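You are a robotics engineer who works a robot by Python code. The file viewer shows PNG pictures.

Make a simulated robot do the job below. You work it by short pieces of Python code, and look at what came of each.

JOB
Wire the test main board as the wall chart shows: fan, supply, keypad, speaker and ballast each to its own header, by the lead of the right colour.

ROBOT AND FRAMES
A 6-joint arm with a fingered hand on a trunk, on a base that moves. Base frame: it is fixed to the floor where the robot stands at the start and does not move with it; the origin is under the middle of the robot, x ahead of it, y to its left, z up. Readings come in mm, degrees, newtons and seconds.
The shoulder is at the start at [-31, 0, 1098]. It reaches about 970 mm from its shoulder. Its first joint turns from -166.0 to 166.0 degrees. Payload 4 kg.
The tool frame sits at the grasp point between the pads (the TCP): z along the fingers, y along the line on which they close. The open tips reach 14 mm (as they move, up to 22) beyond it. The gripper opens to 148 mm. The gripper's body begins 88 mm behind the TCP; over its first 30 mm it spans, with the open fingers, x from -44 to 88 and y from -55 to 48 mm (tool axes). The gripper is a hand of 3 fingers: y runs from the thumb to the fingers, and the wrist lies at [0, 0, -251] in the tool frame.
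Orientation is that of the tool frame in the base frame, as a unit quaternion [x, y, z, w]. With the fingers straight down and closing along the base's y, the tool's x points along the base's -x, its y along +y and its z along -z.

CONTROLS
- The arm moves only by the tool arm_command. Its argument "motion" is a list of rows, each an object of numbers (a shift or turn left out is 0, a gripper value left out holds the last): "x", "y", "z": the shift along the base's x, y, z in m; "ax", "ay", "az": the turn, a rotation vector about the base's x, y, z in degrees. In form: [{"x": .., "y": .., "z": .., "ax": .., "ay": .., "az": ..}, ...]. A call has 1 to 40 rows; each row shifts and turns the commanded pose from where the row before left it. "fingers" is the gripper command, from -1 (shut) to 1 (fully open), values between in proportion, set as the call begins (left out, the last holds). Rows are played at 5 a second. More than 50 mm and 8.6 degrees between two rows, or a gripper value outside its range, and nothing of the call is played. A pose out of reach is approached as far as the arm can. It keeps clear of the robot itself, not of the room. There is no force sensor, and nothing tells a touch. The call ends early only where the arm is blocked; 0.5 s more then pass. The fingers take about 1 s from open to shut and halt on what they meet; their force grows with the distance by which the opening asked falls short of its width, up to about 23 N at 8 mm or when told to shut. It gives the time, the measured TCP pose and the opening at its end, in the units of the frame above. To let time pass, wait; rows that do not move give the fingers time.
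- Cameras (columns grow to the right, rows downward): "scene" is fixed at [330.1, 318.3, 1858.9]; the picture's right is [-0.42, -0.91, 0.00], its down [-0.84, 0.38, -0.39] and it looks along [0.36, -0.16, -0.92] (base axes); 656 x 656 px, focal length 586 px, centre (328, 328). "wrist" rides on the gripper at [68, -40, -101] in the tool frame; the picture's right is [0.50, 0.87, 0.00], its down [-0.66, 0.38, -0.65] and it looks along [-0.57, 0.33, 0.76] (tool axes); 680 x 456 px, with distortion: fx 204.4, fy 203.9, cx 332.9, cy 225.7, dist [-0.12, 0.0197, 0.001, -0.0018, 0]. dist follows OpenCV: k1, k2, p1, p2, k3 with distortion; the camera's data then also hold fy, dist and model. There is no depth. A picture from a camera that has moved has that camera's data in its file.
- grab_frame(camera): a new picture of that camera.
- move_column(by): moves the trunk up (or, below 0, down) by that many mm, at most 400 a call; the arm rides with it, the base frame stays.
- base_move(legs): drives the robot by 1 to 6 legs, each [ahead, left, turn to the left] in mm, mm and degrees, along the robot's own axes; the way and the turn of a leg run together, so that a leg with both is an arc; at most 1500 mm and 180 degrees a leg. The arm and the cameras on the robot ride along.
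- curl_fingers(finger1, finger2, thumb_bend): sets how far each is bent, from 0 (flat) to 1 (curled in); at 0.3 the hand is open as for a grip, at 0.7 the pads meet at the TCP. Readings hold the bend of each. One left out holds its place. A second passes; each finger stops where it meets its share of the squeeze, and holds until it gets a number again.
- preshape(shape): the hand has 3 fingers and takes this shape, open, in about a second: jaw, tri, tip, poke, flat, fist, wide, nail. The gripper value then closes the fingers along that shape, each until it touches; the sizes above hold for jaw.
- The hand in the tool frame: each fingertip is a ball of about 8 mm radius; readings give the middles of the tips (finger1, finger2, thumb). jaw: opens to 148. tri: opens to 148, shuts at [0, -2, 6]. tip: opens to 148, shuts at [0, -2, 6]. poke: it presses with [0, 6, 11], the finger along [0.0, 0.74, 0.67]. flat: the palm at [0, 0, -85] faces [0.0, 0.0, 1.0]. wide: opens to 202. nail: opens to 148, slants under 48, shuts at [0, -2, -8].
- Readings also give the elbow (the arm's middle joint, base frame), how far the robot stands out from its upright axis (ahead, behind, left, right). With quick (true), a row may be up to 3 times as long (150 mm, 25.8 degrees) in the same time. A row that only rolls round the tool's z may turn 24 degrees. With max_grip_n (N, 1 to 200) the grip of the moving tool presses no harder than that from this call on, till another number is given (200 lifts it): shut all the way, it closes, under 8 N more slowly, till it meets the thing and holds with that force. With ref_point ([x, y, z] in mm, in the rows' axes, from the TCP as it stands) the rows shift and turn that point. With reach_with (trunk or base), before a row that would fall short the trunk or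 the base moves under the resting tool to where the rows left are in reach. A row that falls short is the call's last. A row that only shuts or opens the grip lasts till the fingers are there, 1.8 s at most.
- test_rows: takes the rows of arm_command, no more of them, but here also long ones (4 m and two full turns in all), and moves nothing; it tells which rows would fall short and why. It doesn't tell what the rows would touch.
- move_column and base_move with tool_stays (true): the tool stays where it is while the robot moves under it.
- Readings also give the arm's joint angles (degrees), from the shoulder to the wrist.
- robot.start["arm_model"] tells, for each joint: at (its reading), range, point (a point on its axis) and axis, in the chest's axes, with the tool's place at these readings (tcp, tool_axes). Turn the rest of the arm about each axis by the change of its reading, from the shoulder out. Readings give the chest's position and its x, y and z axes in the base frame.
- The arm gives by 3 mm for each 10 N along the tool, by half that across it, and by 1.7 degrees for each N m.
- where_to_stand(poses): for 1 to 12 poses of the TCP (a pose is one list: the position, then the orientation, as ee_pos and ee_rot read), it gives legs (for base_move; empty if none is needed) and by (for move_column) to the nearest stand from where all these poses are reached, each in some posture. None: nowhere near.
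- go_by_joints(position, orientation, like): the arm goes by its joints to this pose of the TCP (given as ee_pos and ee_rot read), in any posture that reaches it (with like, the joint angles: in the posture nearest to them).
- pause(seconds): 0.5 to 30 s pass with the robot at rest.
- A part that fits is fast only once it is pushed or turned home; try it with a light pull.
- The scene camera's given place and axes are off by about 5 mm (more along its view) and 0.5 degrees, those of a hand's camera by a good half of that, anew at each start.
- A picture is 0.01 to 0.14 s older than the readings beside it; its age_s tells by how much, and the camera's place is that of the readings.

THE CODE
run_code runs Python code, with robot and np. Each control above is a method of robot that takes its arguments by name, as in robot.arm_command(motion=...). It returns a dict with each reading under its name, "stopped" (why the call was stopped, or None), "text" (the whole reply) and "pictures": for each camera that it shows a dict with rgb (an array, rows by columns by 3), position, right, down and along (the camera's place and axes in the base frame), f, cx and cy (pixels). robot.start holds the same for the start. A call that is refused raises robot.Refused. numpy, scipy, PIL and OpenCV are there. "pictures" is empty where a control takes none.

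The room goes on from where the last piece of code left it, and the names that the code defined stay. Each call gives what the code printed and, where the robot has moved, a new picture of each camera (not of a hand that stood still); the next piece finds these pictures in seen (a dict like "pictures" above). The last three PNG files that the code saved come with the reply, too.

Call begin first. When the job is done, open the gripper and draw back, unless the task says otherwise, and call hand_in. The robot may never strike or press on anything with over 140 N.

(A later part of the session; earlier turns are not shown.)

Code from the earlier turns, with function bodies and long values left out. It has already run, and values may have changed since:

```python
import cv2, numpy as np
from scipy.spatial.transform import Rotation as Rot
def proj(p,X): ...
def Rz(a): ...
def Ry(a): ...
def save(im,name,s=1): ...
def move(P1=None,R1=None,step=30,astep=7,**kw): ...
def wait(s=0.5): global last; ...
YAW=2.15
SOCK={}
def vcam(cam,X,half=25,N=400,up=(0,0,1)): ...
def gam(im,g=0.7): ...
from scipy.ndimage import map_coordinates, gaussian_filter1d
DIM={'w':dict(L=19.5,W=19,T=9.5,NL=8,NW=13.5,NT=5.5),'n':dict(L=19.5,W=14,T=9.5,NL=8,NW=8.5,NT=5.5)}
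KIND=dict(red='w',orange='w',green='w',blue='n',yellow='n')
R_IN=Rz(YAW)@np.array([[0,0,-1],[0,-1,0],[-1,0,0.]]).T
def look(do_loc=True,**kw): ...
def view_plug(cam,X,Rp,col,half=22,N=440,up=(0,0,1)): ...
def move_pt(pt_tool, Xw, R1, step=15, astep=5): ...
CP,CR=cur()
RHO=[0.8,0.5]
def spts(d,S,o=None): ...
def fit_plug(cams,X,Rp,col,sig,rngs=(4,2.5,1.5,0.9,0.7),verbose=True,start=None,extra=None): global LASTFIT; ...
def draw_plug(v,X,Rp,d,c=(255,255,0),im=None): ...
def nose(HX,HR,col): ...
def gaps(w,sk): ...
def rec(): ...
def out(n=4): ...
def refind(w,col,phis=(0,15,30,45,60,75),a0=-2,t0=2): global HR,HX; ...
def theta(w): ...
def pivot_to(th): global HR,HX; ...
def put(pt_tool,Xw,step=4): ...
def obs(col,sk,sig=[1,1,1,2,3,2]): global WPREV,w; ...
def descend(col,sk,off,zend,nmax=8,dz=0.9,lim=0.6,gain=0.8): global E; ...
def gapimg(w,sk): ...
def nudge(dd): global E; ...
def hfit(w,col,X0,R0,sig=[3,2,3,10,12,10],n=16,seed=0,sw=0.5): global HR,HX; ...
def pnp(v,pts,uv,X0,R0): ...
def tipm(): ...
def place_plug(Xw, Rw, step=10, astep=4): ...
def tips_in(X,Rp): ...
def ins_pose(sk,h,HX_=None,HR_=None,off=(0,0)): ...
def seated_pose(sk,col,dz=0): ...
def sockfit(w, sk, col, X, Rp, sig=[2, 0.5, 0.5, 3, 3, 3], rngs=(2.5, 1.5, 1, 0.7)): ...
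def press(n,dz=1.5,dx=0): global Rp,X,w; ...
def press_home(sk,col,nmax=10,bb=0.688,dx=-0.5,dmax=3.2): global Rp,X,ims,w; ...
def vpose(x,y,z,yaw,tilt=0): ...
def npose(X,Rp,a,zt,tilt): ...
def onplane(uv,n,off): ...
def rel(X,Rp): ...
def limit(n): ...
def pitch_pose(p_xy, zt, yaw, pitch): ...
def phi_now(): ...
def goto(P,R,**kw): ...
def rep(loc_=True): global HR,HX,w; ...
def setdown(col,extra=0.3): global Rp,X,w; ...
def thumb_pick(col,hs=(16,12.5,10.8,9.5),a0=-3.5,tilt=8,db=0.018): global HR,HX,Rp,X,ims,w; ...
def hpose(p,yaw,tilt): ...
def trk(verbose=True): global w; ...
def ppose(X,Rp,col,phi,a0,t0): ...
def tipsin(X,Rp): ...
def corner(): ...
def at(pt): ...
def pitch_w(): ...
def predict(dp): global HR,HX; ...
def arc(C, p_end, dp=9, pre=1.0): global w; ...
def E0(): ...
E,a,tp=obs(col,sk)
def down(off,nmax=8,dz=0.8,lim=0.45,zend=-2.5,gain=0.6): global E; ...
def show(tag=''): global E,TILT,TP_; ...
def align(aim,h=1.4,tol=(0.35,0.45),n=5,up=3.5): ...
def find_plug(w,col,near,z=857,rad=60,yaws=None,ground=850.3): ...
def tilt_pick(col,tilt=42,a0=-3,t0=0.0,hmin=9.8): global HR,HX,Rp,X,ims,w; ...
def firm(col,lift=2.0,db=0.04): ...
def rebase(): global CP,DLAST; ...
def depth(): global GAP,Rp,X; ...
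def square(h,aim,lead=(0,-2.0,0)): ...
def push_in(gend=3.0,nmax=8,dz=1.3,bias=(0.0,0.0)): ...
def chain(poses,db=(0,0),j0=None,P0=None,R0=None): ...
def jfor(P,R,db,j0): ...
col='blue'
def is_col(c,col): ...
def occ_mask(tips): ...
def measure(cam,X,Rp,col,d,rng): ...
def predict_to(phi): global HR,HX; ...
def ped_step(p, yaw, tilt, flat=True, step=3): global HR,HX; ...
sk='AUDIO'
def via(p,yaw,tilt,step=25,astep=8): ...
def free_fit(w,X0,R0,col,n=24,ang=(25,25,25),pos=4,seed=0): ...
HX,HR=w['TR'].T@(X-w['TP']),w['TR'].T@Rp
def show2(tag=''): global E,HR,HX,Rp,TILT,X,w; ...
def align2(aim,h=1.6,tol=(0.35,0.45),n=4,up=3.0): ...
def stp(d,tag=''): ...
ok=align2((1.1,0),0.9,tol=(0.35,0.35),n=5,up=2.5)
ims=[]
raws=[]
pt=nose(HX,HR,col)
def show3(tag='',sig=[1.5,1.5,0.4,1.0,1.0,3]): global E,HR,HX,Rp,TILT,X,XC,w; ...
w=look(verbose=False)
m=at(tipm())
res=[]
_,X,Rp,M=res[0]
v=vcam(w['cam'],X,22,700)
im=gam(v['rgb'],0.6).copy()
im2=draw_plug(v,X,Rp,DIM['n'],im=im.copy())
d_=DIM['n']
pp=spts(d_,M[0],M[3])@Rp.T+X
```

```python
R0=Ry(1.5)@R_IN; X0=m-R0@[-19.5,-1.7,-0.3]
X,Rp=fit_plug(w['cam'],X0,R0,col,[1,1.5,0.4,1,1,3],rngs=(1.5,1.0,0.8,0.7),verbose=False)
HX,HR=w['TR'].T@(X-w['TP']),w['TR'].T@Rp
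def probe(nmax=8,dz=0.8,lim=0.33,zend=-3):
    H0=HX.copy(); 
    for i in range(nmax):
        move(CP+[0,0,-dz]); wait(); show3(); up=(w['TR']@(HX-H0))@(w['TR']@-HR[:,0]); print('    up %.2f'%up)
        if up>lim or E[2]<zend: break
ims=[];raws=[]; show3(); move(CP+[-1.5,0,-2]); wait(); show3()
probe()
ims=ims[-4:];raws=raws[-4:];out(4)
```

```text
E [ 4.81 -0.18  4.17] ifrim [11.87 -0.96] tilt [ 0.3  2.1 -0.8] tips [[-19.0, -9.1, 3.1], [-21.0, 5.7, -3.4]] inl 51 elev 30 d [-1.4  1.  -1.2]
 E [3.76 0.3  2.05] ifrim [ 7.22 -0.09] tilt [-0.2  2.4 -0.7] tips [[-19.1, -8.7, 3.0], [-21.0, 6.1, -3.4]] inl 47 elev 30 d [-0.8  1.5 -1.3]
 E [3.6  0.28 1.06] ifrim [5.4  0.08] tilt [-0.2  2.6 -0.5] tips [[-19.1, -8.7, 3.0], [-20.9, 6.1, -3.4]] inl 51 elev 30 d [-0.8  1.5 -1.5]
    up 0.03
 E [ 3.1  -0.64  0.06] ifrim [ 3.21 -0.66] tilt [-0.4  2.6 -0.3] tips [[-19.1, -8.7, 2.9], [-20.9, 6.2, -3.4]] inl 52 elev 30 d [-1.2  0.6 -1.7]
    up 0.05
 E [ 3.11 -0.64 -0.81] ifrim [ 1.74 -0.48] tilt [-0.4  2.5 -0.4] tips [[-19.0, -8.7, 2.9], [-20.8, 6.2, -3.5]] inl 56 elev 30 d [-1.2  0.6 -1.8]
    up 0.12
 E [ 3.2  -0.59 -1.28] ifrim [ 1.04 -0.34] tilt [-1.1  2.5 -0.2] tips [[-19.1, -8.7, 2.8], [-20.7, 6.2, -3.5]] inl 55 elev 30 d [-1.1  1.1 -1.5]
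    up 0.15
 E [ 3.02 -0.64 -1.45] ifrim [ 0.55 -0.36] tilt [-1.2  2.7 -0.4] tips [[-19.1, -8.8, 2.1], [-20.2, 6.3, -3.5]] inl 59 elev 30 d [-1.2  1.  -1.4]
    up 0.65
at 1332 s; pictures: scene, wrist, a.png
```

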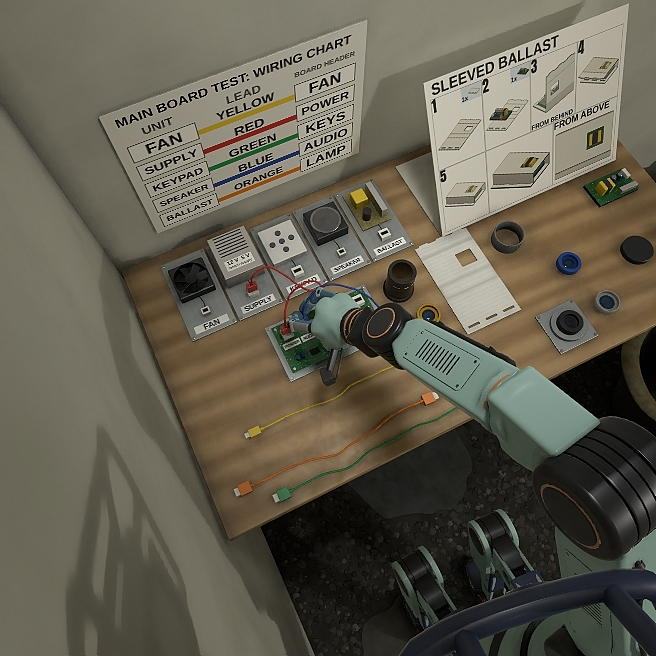

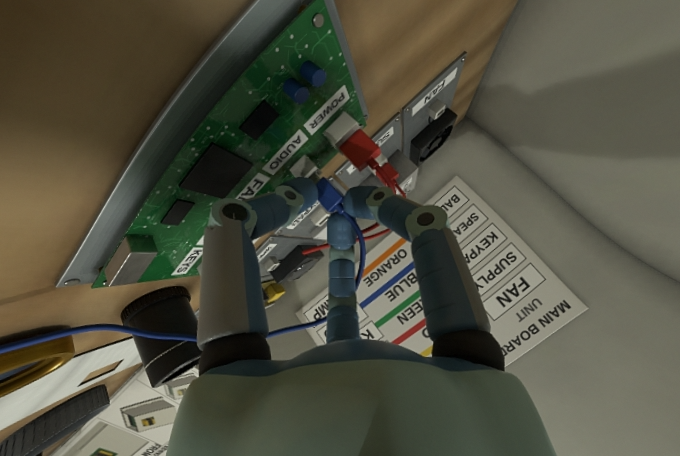

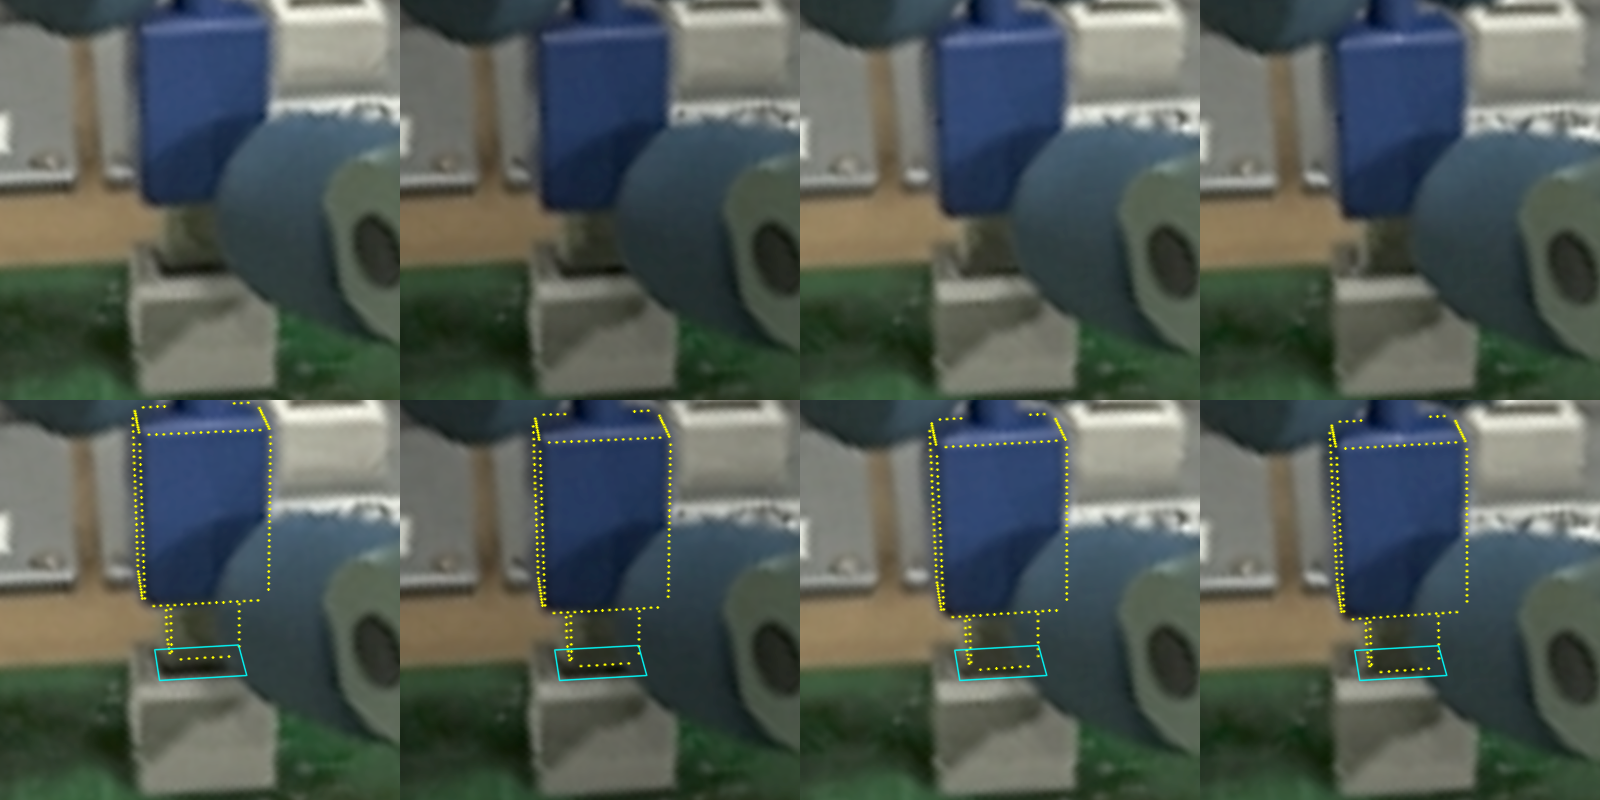

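```python
ims=[];raws=[]
move(CP+[-0.5,0.2,2.0]); wait(); show3()
for i in range(4):
    dx=2.05-E[0]; dy=-0.3-E[1]
    if abs(dx)<0.25 and abs(dy)<0.4: break
    move(CP+[0.8*dx,0.6*dy,0.6*(0-E[2])]); wait(); show3()
probe(dz=0.7,zend=-3.5)
ims=ims[-4:];raws=raws[-4:];out(4)
```

```text
E [ 2.53 -0.03 -0.41] ifrim [1.84 0.05] tilt [-2.6  2.2  0.2] tips [[-19.0, -9.1, 2.6], [-20.4, 6.5, -3.6]] inl 45 elev 30 d [-1.3  2.2 -2. ]
 E [ 2.23  0.09 -0.28] ifrim [1.75 0.14] tilt [-1.2  1.7  0.3] tips [[-18.7, -8.9, 2.4], [-20.4, 6.6, -3.8]] inl 59 elev 30 d [-1.4  1.4 -2.2]
 E [ 2.68 -0.06 -1.39] ifrim [0.29 0.19] tilt [0.8 1.3 0.3] tips [[-18.0, -9.1, 1.3], [-20.1, 6.5, -4.0]] inl 69 elev 30 d [-1.   0.1 -3.1]
    up 0.51
at 1335 s; pictures: scene, wrist, a.png
```

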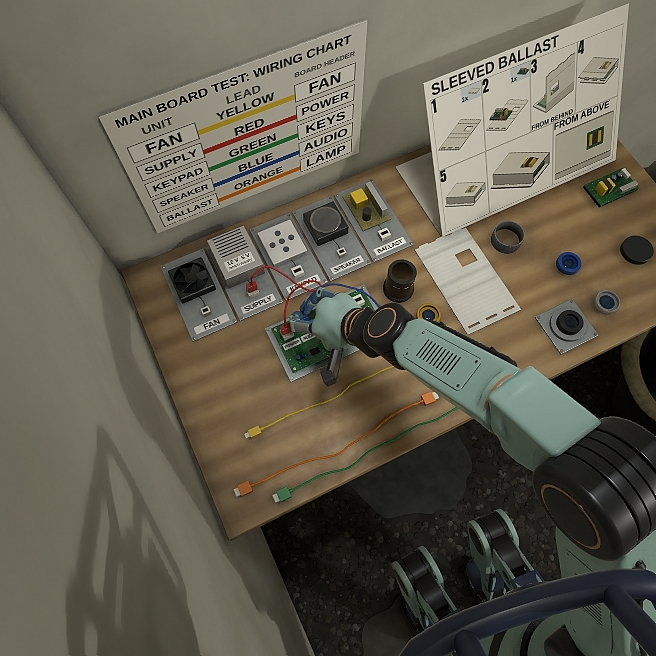

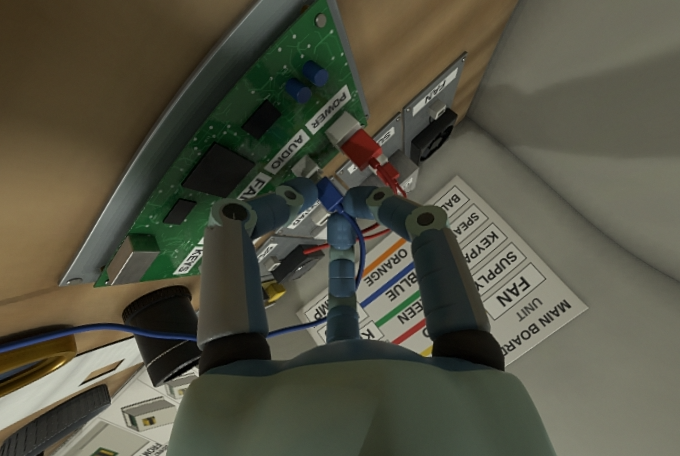

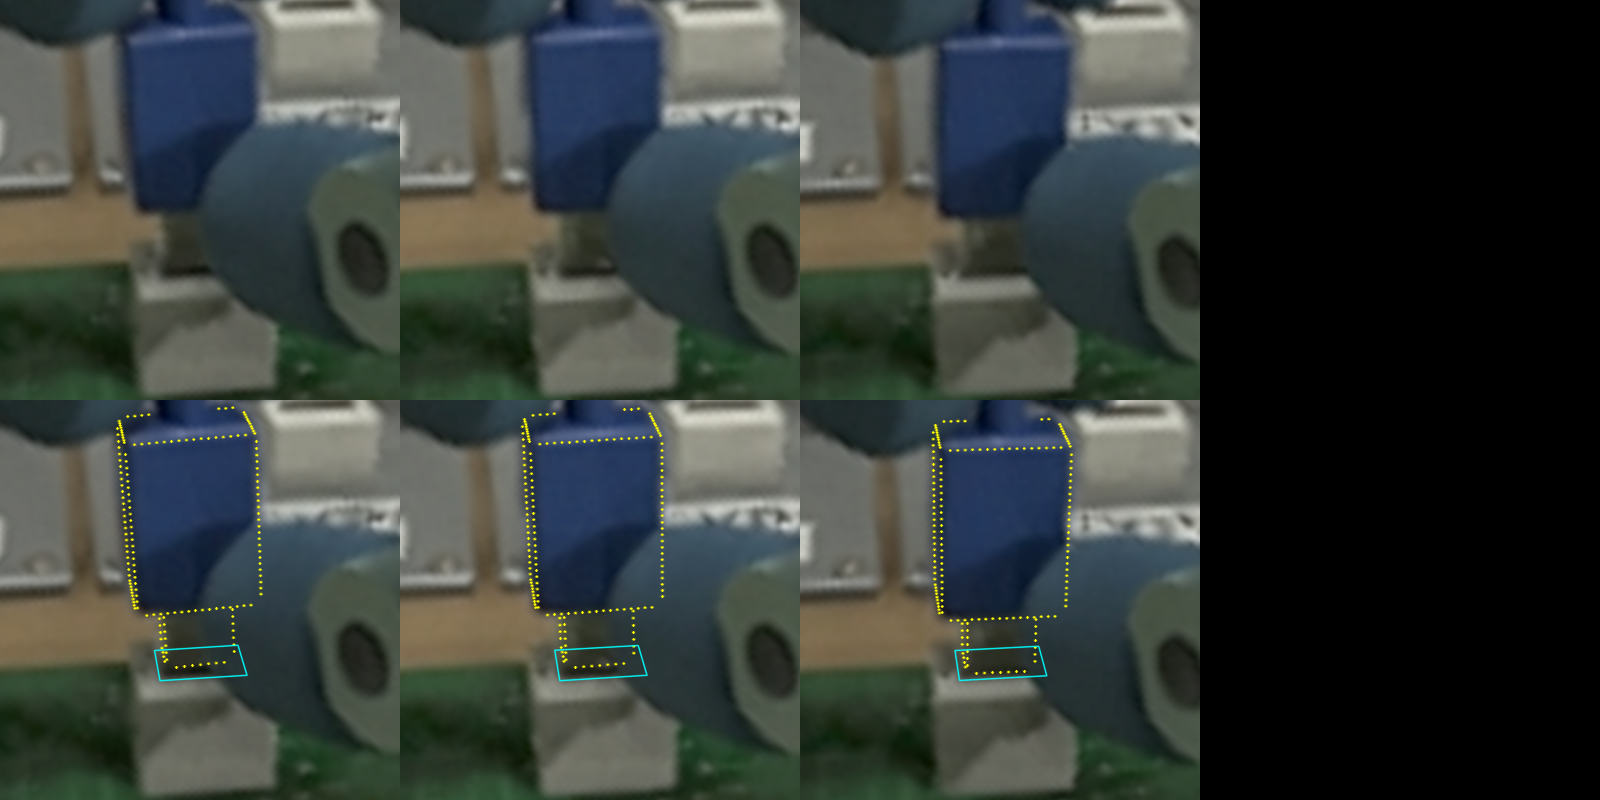

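```python
ims=[];raws=[]
sg=[1.5,1.5,0.4,1.0,1.0,4]
move(CP+[0,0,1.0]); wait(); show3('up',sg)
move(CP+[0,-2,0]); wait(); show3('right',sg)
move(CP+[0,4,0],step=2); wait(); show3('left',sg)
move(CP+[0,-2,0]); wait(); show3('mid',sg)
out(4)
```

```text
up E [ 2.68  0.04 -1.28] ifrim [0.51 0.27] tilt [1.1 1.1 0.4] tips [[-18.3, -8.9, 2.6], [-20.9, 6.4, -4.2]] inl 64 elev 30 d [-1.   0.1 -3.3]
right E [ 3.1  -0.18 -1.17] ifrim [1.11 0.01] tilt [2.7 1.2 0.3] tips [[-18.0, -8.8, 2.5], [-21.0, 6.4, -4.3]] inl 66 elev 30 d [-0.4  0.8 -3.3]
left E [ 2.66  1.85 -0.53] ifrim [1.75 1.95] tilt [0.7 1.3 1. ] tips [[-18.1, -9.0, 2.3], [-20.5, 6.4, -4.3]] inl 63 elev 30 d [-0.7  0.2 -2.8]
mid E [1.84 0.13 0.44] ifrim [2.59 0.05] tilt [-0.2  1.4  1. ] tips [[-18.2, -8.8, 2.2], [-20.4, 6.6, -4.4]] inl 59 elev 30 d [-1.4  0.8 -1.9]
at 1339 s; pictures: scene, wrist, a.png
```

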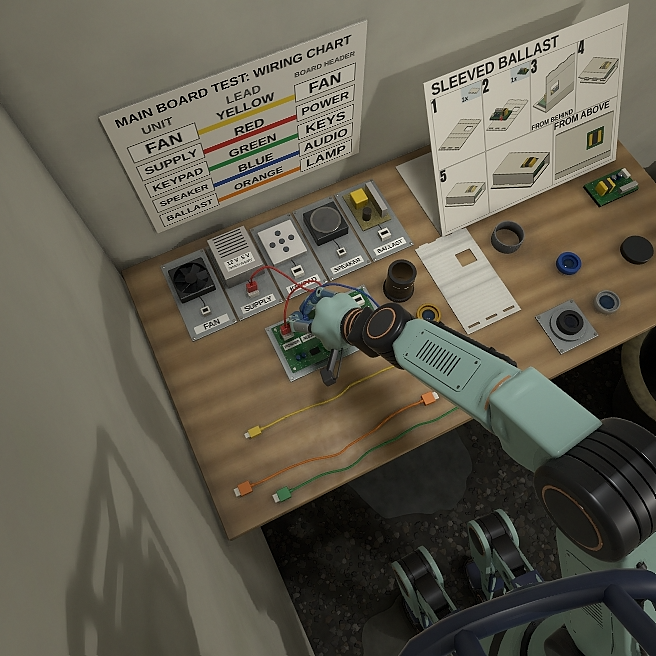

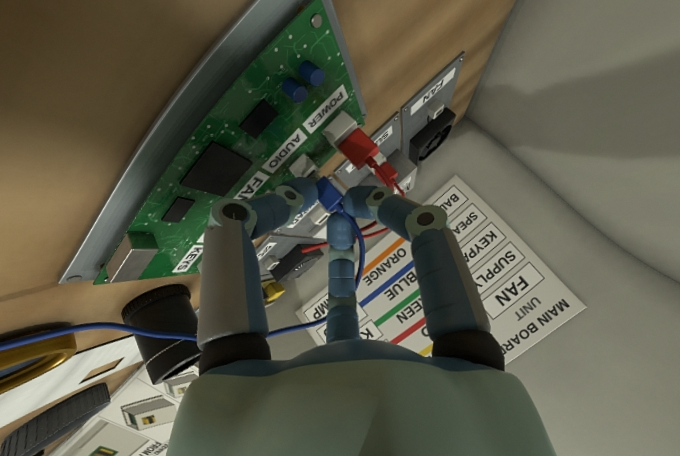

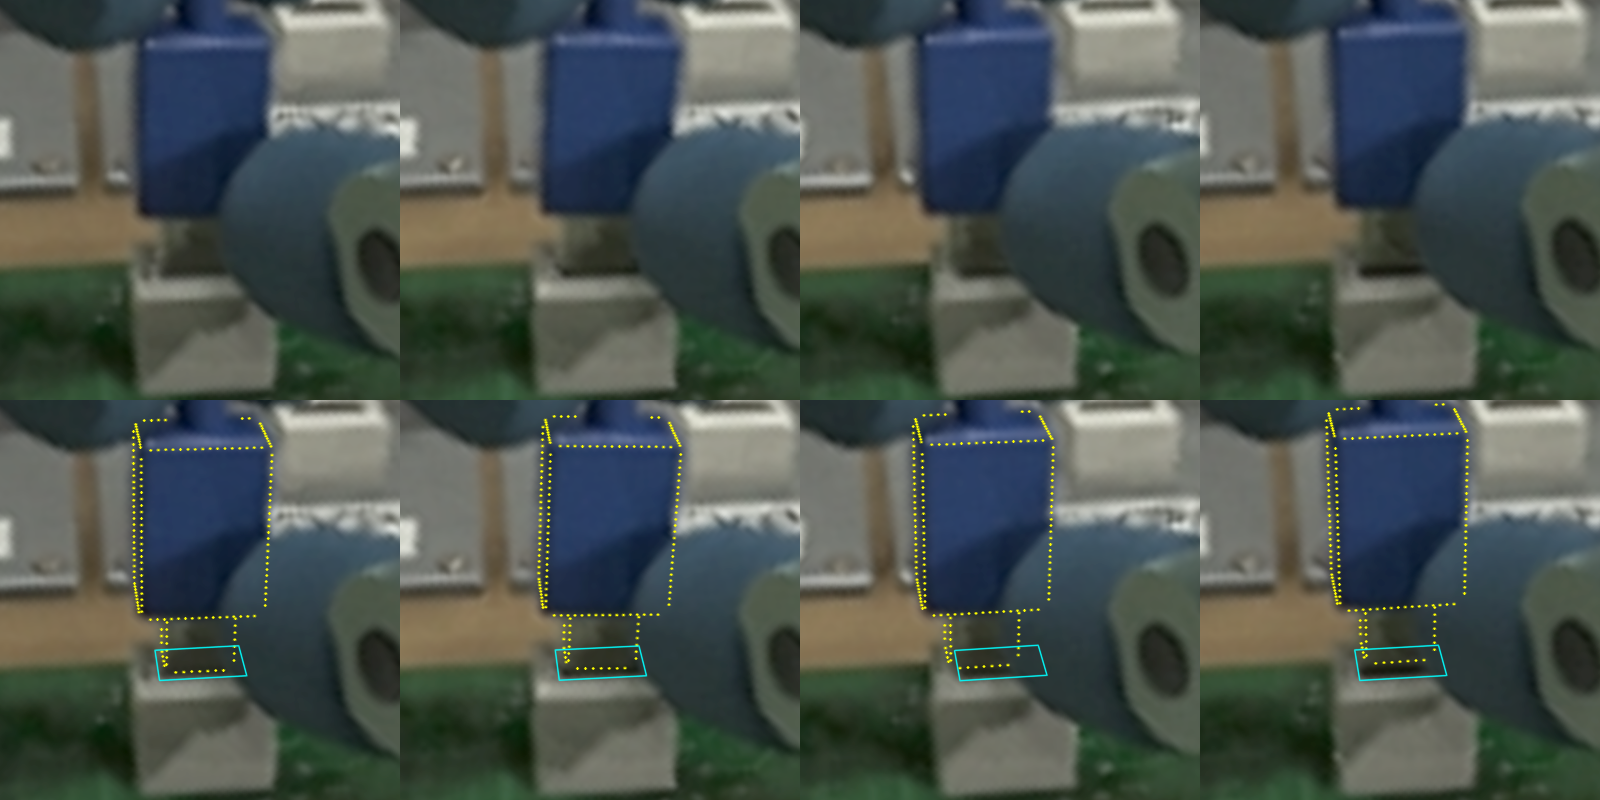

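```python
ims=[];raws=[]
probe(dz=0.7,zend=-3.8,lim=0.45)
ims=ims[-4:];raws=raws[-4:];out(4)
```

```text
E [ 2.29 -0.2  -0.08] ifrim [ 2.16 -0.18] tilt [-0.4  1.3  1. ] tips [[-18.2, -8.8, 2.1], [-20.3, 6.6, -4.5]] inl 67 elev 30 d [-0.9  0.7 -1.8]
    up 0.06
 E [ 2.33 -0.35 -0.67] ifrim [ 1.2  -0.23] tilt [-0.9  1.   0.8] tips [[-18.0, -8.7, 2.1], [-20.0, 6.7, -4.5]] inl 67 elev 30 d [-0.9  0.7 -1.9]
    up 0.28
 E [ 2.41 -0.32 -0.62] ifrim [ 1.35 -0.21] tilt [-0.8  0.8  0.7] tips [[-18.0, -8.7, 2.1], [-20.0, 6.7, -4.6]] inl 70 elev 30 d [-1.   0.7 -1.2]
    up 0.33
 E [ 3.   -0.3  -1.11] ifrim [ 1.1  -0.09] tilt [0.2 1.1 0.7] tips [[-18.3, -8.9, 0.6], [-19.9, 6.6, -4.6]] inl 68 elev 30 d [-0.2  0.2 -1.2]
    up 0.56
at 1343 s; pictures: scene, wrist, a.png
```

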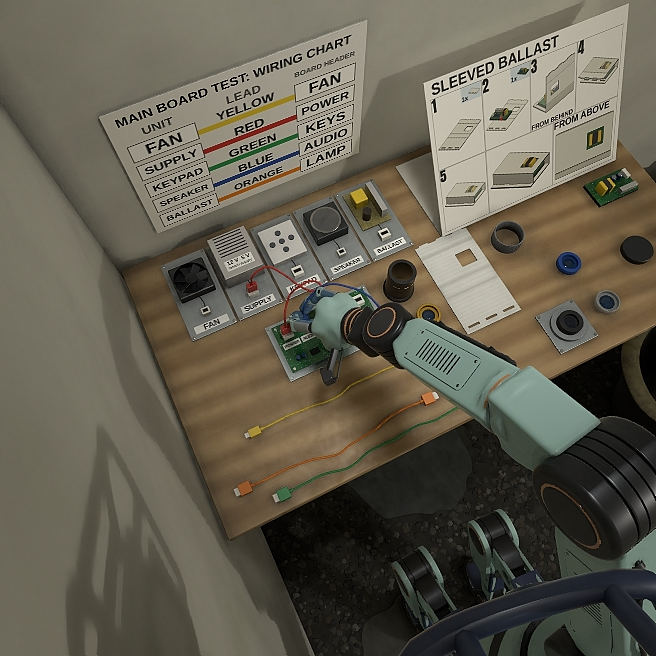

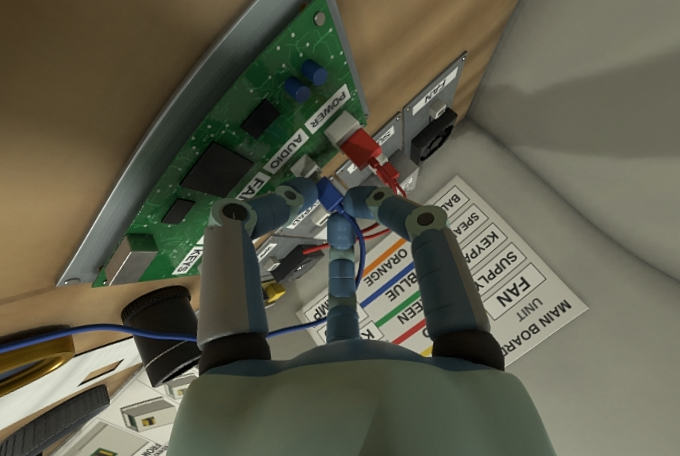

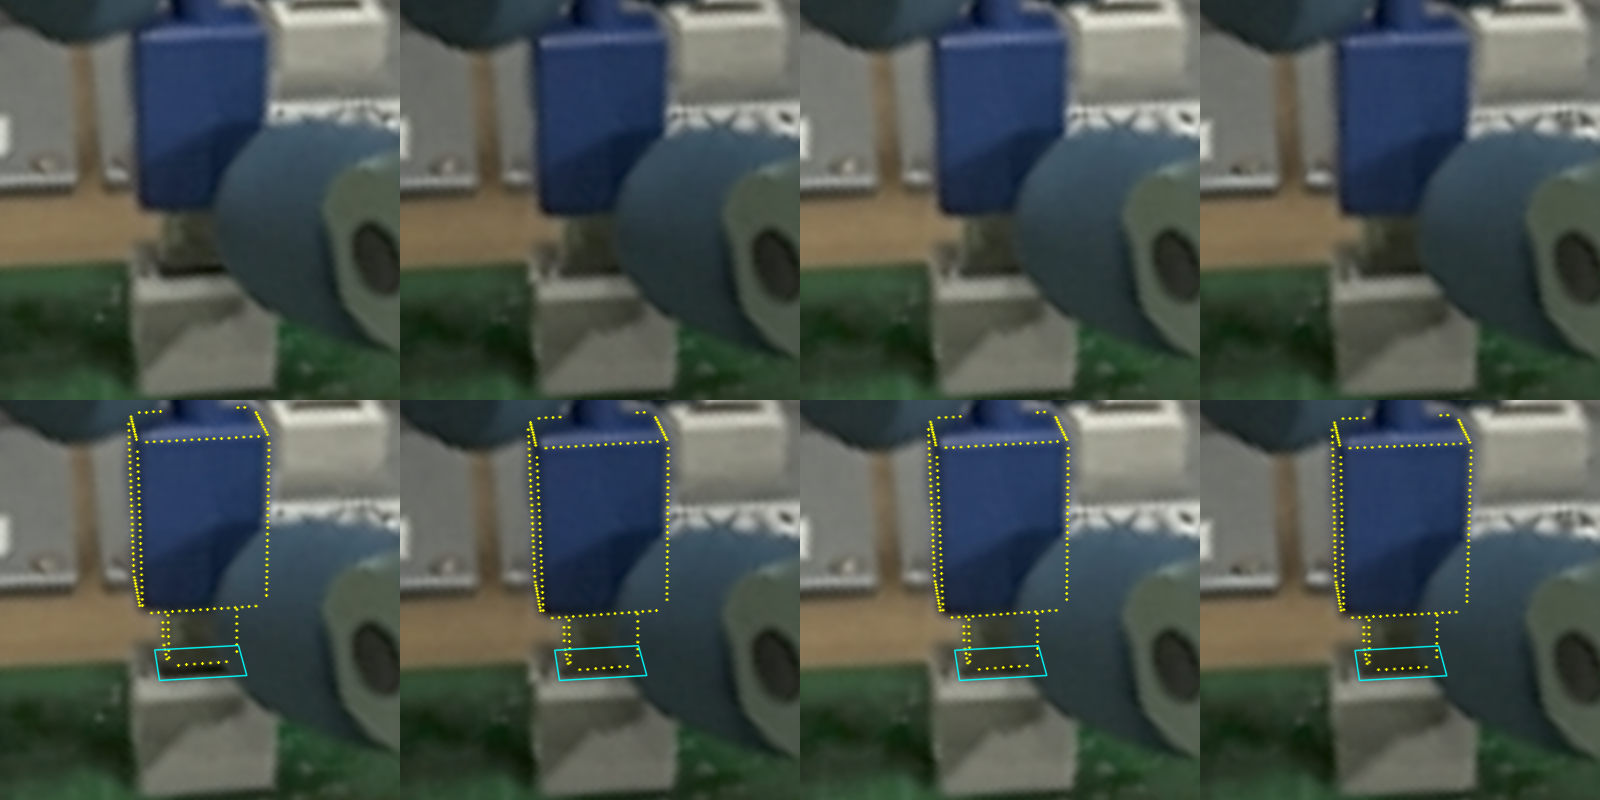

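```python
ims=[];raws=[]
def retry(xe,ye=-0.1,ze=0.6):
    move(CP+[0,0,2.5]); wait(); show3('up')
    for i in range(5):
        dx=xe-E[0]; dy=ye-E[1]
        if abs(dx)<0.3 and abs(dy)<0.35 and E[2]<ze+0.8: break
        move(CP+[0.8*dx,0.7*dy,0.7*(ze-E[2])]); wait(); show3()
    probe(dz=0.9,zend=-3.0,lim=0.4)
retry(1.0)
ims=ims[-4:];raws=raws[-4:];out(4)
```

```text
up E [ 3.02 -0.45 -0.24] ifrim [ 2.62 -0.4 ] tilt [-0.8  1.2  0.8] tips [[-18.4, -9.0, 1.7], [-20.3, 6.6, -4.6]] inl 54 elev 30 d [-0.1  0.6 -2.3]
 E [0.21 0.56 0.82] ifrim [1.6  0.41] tilt [0.3 1.3 1.1] tips [[-18.1, -9.0, 1.6], [-20.3, 6.7, -4.6]] inl 56 elev 30 d [-1.2  0.5 -1.9]
 E [ 0.62 -0.8   0.77] ifrim [ 1.93 -0.94] tilt [0.3 1.3 1.4] tips [[-18.1, -9.0, 1.5], [-20.3, 6.7, -4.7]] inl 55 elev 30 d [-1.3 -0.3 -1.8]
 E [0.99 0.07 0.75] ifrim [ 2.26 -0.07] tilt [0.  1.4 1.5] tips [[-18.2, -8.9, 1.4], [-20.3, 6.9, -4.7]] inl 61 elev 30 d [-1.2  0.1 -1.7]
 E [ 1.01 -0.08 -0.23] ifrim [ 0.62 -0.04] tilt [-0.1  1.3  1.4] tips [[-18.2, -8.9, 1.4], [-20.2, 6.8, -4.7]] inl 65 elev 30 d [-1.2  0.2 -1.9]
    up 0.04
 E [ 0.98 -0.07 -0.23] ifrim [ 0.6  -0.03] tilt [-0.1  1.3  1.3] tips [[-18.2, -8.9, 1.4], [-20.2, 6.8, -4.8]] inl 64 elev 30 d [-1.2  0.2 -0.9]
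    up 0.04
 E [ 0.93  0.05 -0.84] ifrim [-0.51  0.21] tilt [0.  1.4 1.2] tips [[-17.6, -8.9, 1.4], [-19.8, 6.8, -4.8]] inl 52 elev 30 d [-1.2  0.2 -1.2]
    up 0.56
at 1350 s; pictures: scene, wrist, a.png
```

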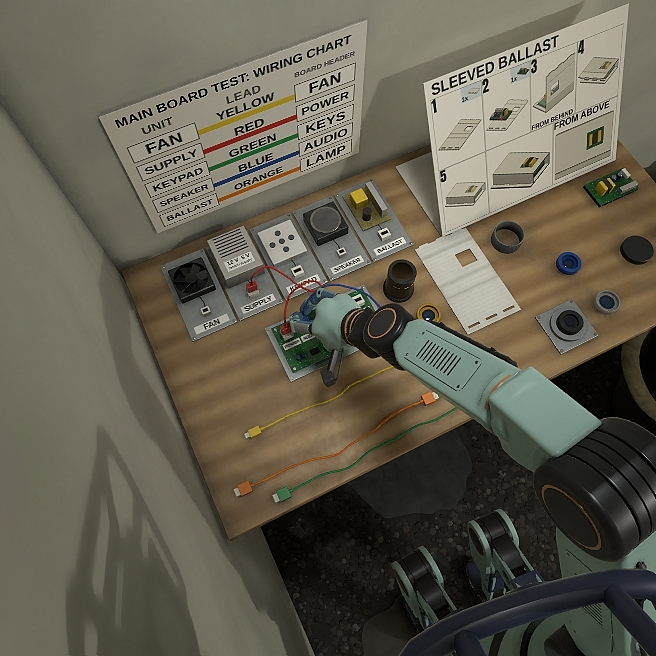

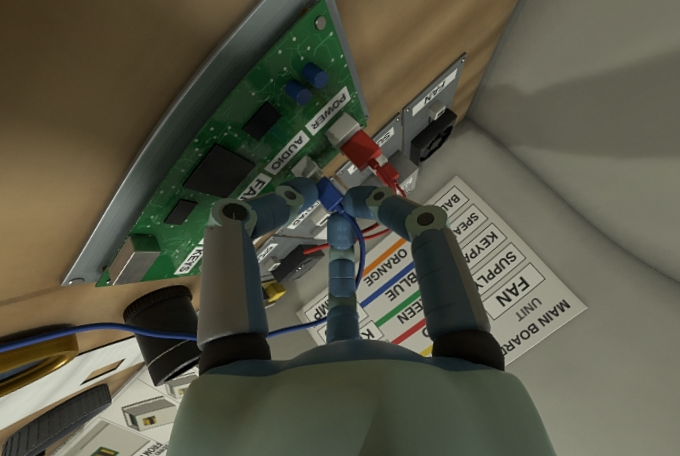

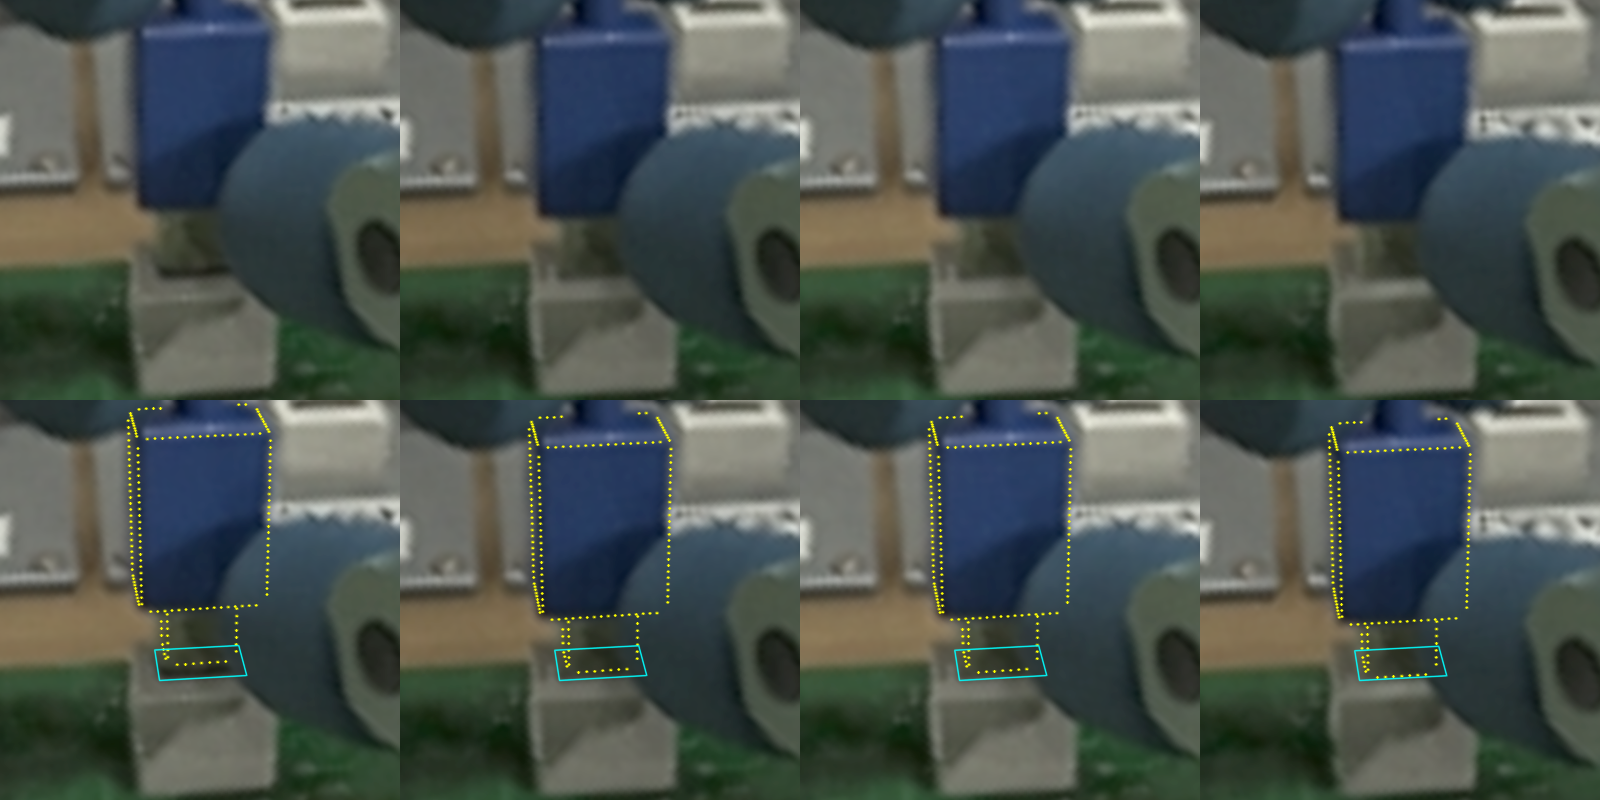

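```python
ims=[];raws=[]
move(CP+[0,0,3.2]); wait(); show3('up')
import matplotlib; matplotlib.use('Agg'); import matplotlib.pyplot as plt
def vprof(w,yo=1.5):
    # profile along a vertical line in the plane of the mouth's front wall
    zs=np.linspace(-6,14,201); P=SOCK[sk]+np.array([Rz(YAW)@[-3.35,yo+dy,z] for z in zs for dy in (-1,0,1)])
    uv=proj(w['cam'],P); c=np.stack([map_coordinates(w['rgb'][...,k].astype(float),[uv[:,1],uv[:,0]],order=3) for k in range(3)],1).reshape(-1,3,3).mean(1)
    def zof(p):
        o=w['cam']['position']; r=p-o; n=Rz(YAW)[:,0]; s=((SOCK[sk]-3.35*n-o)@n)/(r@n); return (o+s*r-SOCK[sk])[2]
    d=DIM[KIND[col]]
    return zs,c,dict(nose=zof(X+Rp@[17.68,0,2.85]),body=zof(X+Rp@[9.97,0,4.8]),back=zof(SOCK[sk]+[3.35,0,0]),outer=zof(SOCK[sk]+[-6.5,0,0]),front=0)
fig,ax=plt.subplots(2,1,figsize=(11,8))
for k in range(2):
    zs,c,L=vprof(w)
    for j,cc in enumerate('rgb'): ax[k].plot(zs,c[:,j],cc)
    for n_,z in L.items(): ax[k].axvline(z,color='k',ls=':'); ax[k].text(z,5,n_)
    ax[k].set_xticks(range(-6,15)); ax[k].grid(alpha=0.3)
    if k==0: move(CP+[0,0,4]); wait(); show3('up')
fig.savefig('p.png'); out(2); print(RHO, Rp[:,2])
```

```text
up E [0.67 0.07 1.09] ifrim [ 2.53 -0.13] tilt [0.  1.4 1.4] tips [[-18.1, -8.8, 1.3], [-20.2, 6.9, -4.8]] inl 61 elev 30 d [-1.3  0.1 -1.9]
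Traceback (most recent call last):
  File "code208", line 3, in <module>
    import matplotlib; matplotlib.use('Agg'); import matplotlib.pyplot as plt
    ^^^^^^^^^^^^^^^^^
ModuleNotFoundError: No module named 'matplotlib'
at 1351 s; pictures: scene, wrist
```

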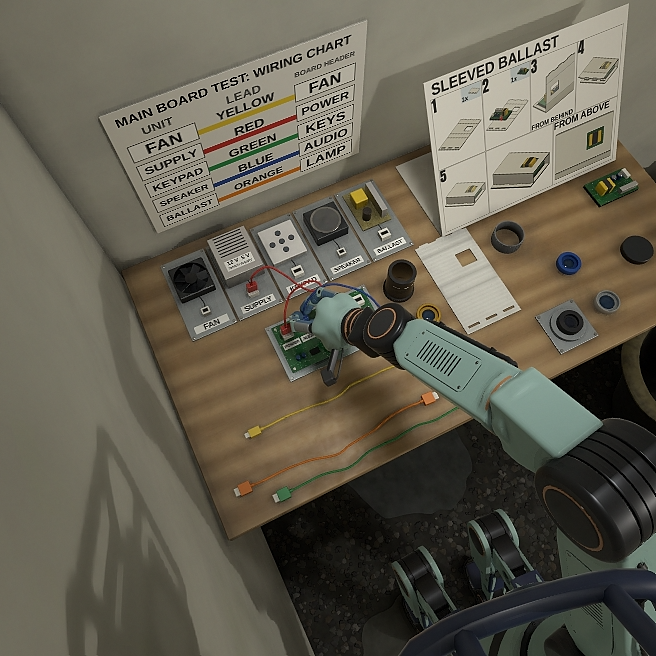

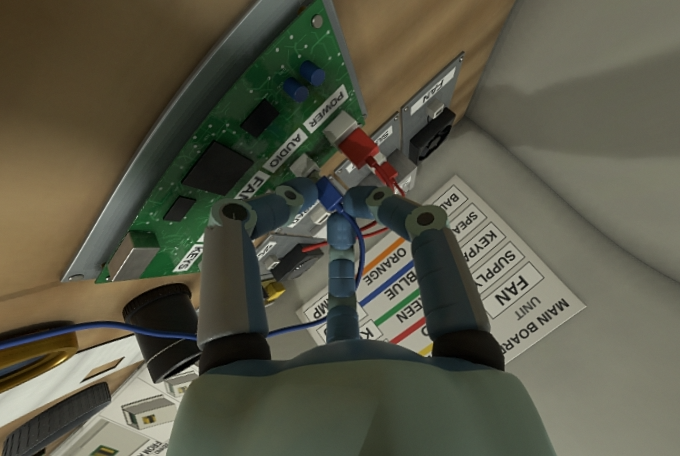

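```python
def vprof(w,yo=1.8):
    zs=np.linspace(-6,14,201); P=SOCK[sk]+np.array([Rz(YAW)@[-3.35,yo+dy,z] for z in zs for dy in (-1,0,1)])
    uv=proj(w['cam'],P); c=np.stack([map_coordinates(w['rgb'][...,k].astype(float),[uv[:,1],uv[:,0]],order=3) for k in range(3)],1).reshape(-1,3,3).mean(1)
    def zof(p):
        o=w['cam']['position']; r=p-o; n=Rz(YAW)[:,0]; s=((SOCK[sk]-3.35*n-o)@n)/(r@n); return (o+s*r-SOCK[sk])[2]
    return zs,c,dict(nose=zof(X+Rp@[17.68,0,2.85]),body=zof(X+Rp@[9.97,0,4.8]),back=zof(SOCK[sk]+[3.35,0,0]),outer=zof(SOCK[sk]+[-6.5,0,0]),front=0)
def plotprof(zs,c,L):
    im=np.full((300,1000,3),255,np.uint8); px=lambda z:int((z+6)*50)
    for z in range(-6,15): cv2.line(im,(px(z),0),(px(z),299),(225,225,225),1); cv2.putText(im,str(z),(px(z)+2,295),0,0.4,(0,0,0),1)
    for j,cc in enumerate([(255,0,0),(0,160,0),(0,0,255)]): cv2.polylines(im,[np.array([[px(z),int(280-1.8*v)] for z,v in zip(zs,c[:,j])],np.int32)],False,cc,1,cv2.LINE_AA)
    for i,(n_,z) in enumerate(L.items()): cv2.line(im,(px(z),0),(px(z),280),(0,0,0),1); cv2.putText(im,n_,(px(z)+2,12+12*i),0,0.45,(0,0,0),1)
    return im
pl=[]
for k in range(3):
    pl.append(plotprof(*vprof(w)))
    if k<2: move(CP+[0,0,2.2]); wait(); show3('up')
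save(np.vstack(pl),'p.png'); out(3); print(RHO, Rp[:,2])
```

```text
up E [0.62 0.47 3.12] ifrim [ 5.91 -0.08] tilt [1.1 1.4 1.7] tips [[-17.9, -9.1, 1.2], [-20.4, 6.6, -4.8]] inl 57 elev 30 d [-1.3  0.1 -2.1]
up E [0.66 0.41 5.67] ifrim [10.27 -0.6 ] tilt [1.3 1.3 2. ] tips [[-17.8, -9.3, 1.1], [-20.3, 6.4, -4.9]] inl 57 elev 30 d [-1.3  0.2 -1.9]
[np.float64(0.7894913456271453), 0.5] [-1.   -0.07  0.02]
at 1353 s; pictures: scene, wrist, p.png, a.png
```

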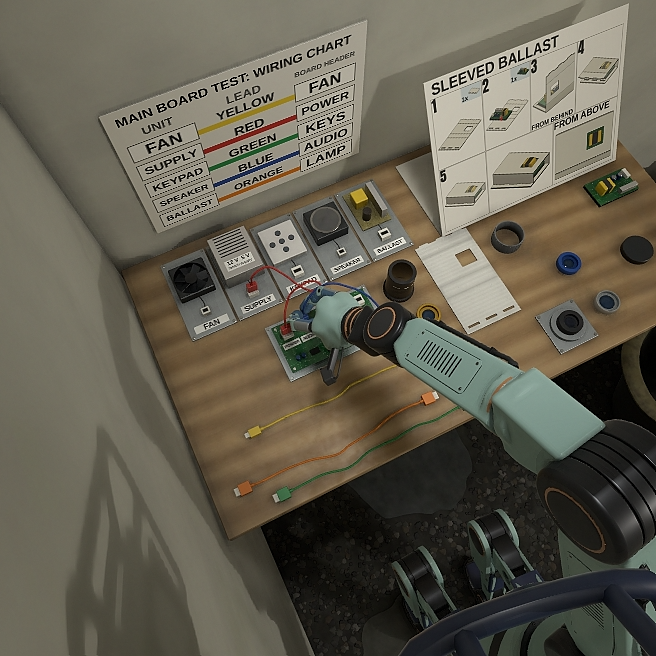

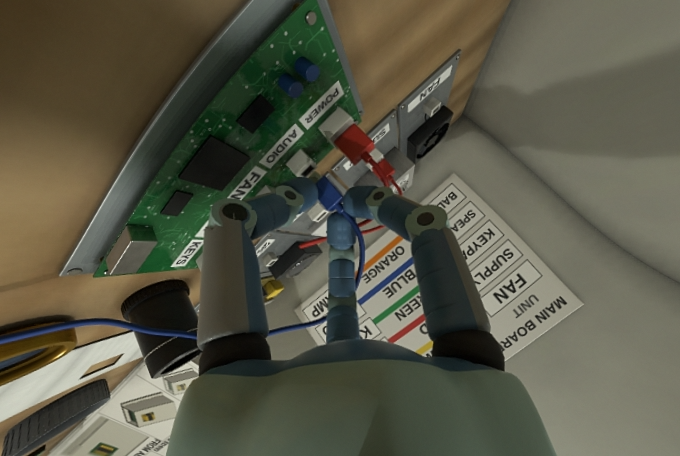

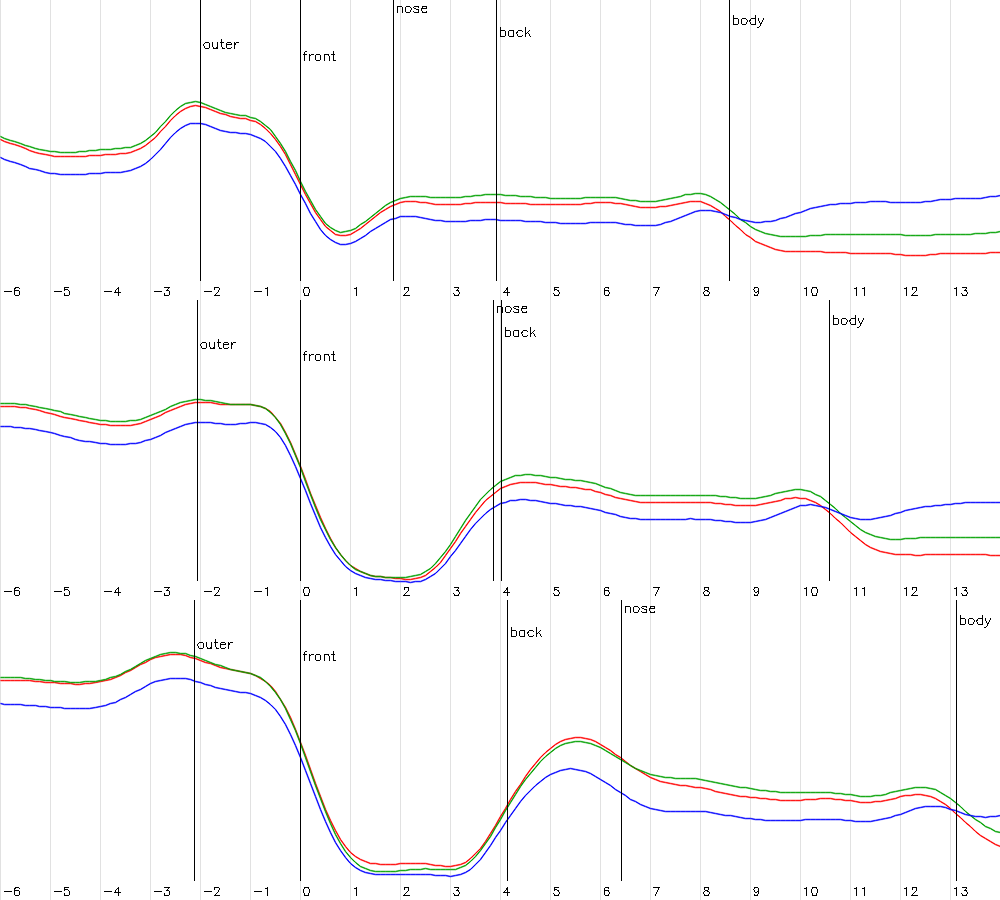

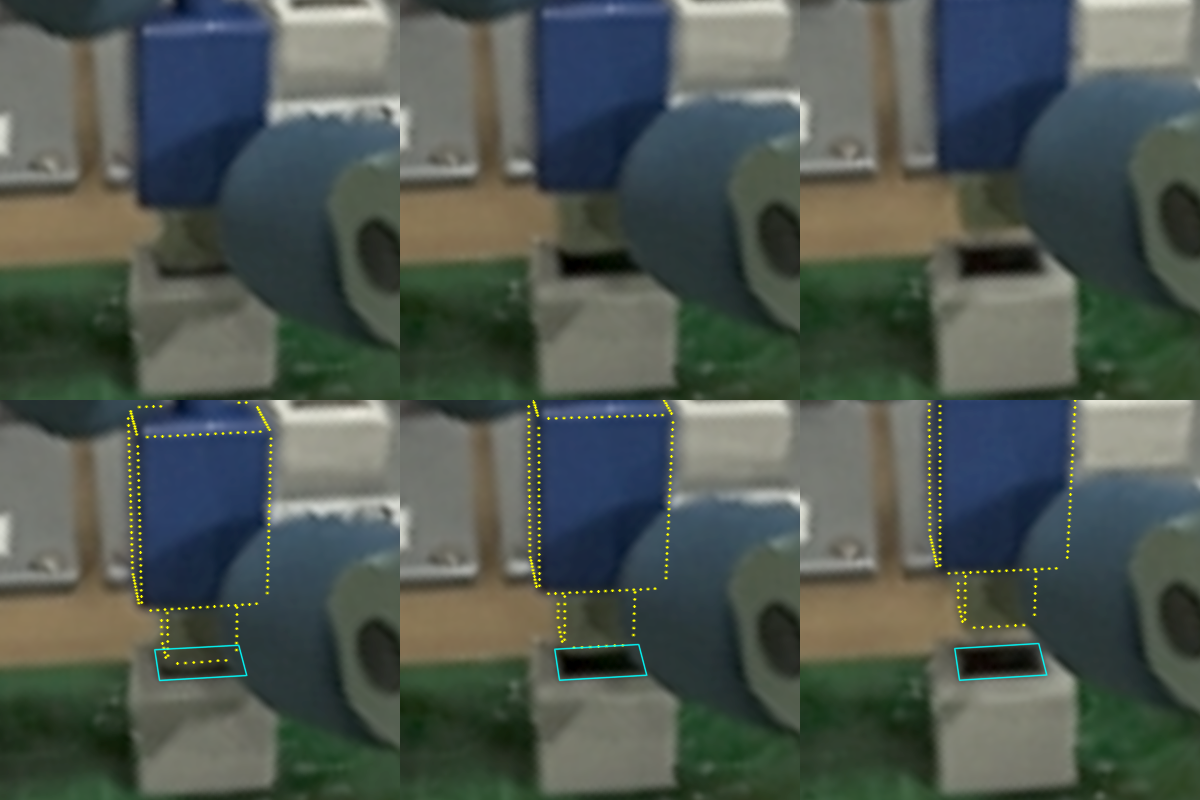

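```python
ims=[];raws=[]
move(CP+[2.3,-0.5,-6.5],step=3); retry(3.0,-0.2,0.3)
ims=ims[-4:];raws=raws[-4:];out(4)
```

```text
up E [ 3.74 -0.96  1.4 ] ifrim [ 6.11 -1.23] tilt [-1.   1.7  1.5] tips [[-18.4, -9.2, 1.3], [-20.3, 6.6, -4.8]] inl 40 elev 30 d [-0.4  0.7 -1.9]
 E [ 2.37 -0.7   0.21] ifrim [ 2.72 -0.75] tilt [-2.1  1.7  0.9] tips [[-18.6, -9.0, 1.6], [-20.2, 6.8, -4.7]] inl 44 elev 30 d [-1.3  0.9 -2.3]
 E [2.82 0.61 0.14] ifrim [3.06 0.58] tilt [-1.2  1.9  0.4] tips [[-18.5, -9.1, 1.7], [-20.4, 6.5, -4.7]] inl 45 elev 30 d [-1.4  1.4 -2.4]
 E [ 3.28 -0.88  0.1 ] ifrim [ 3.45 -0.9 ] tilt [-1.3  2.  -0.2] tips [[-18.5, -9.2, 1.9], [-20.4, 6.4, -4.6]] inl 44 elev 30 d [-1.   0.7 -2.5]
 E [ 3.23 -0.81  0.06] ifrim [ 3.33 -0.82] tilt [-1.2  2.2 -0.6] tips [[-18.6, -9.2, 2.1], [-20.5, 6.3, -4.6]] inl 48 elev 31 d [-0.8  0.2 -2.6]
 E [ 3.23 -0.79  0.06] ifrim [ 3.33 -0.8 ] tilt [-1.1  2.3 -0.9] tips [[-18.6, -9.2, 2.2], [-20.5, 6.2, -4.5]] inl 50 elev 31 d [-0.6 -0.2 -2.8]
 E [ 3.62  0.08 -0.01] ifrim [3.6  0.08] tilt [-1.4  2.6 -1.3] tips [[-18.6, -9.1, 2.4], [-20.6, 6.3, -4.5]] inl 48 elev 31 d [-0.2  0.7 -1.9]
    up -0.05
 E [ 3.63  0.09 -1.  ] ifrim [1.96 0.29] tilt [-1.3  2.6 -1.7] tips [[-18.6, -9.2, 2.5], [-20.6, 6.2, -4.5]] inl 55 elev 31 d [-0.2  0.8 -2. ]
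    up -0.03
 E [ 3.68  0.21 -1.01] ifrim [1.97 0.4 ] tilt [-0.9  2.6 -2.1] tips [[-18.6, -9.3, 2.5], [-20.6, 6.0, -4.5]] inl 50 elev 31 d [-0.2  0.8 -1.1]
    up -0.05
 E [ 3.28  0.19 -0.99] ifrim [1.6  0.38] tilt [-0.   2.8 -2.5] tips [[-17.4, -9.3, 1.3], [-19.8, 5.9, -4.4]] inl 61 elev 30 d [-0.6  0.2 -1.1]
    up 0.85
at 1363 s; pictures: scene, wrist, a.png
```

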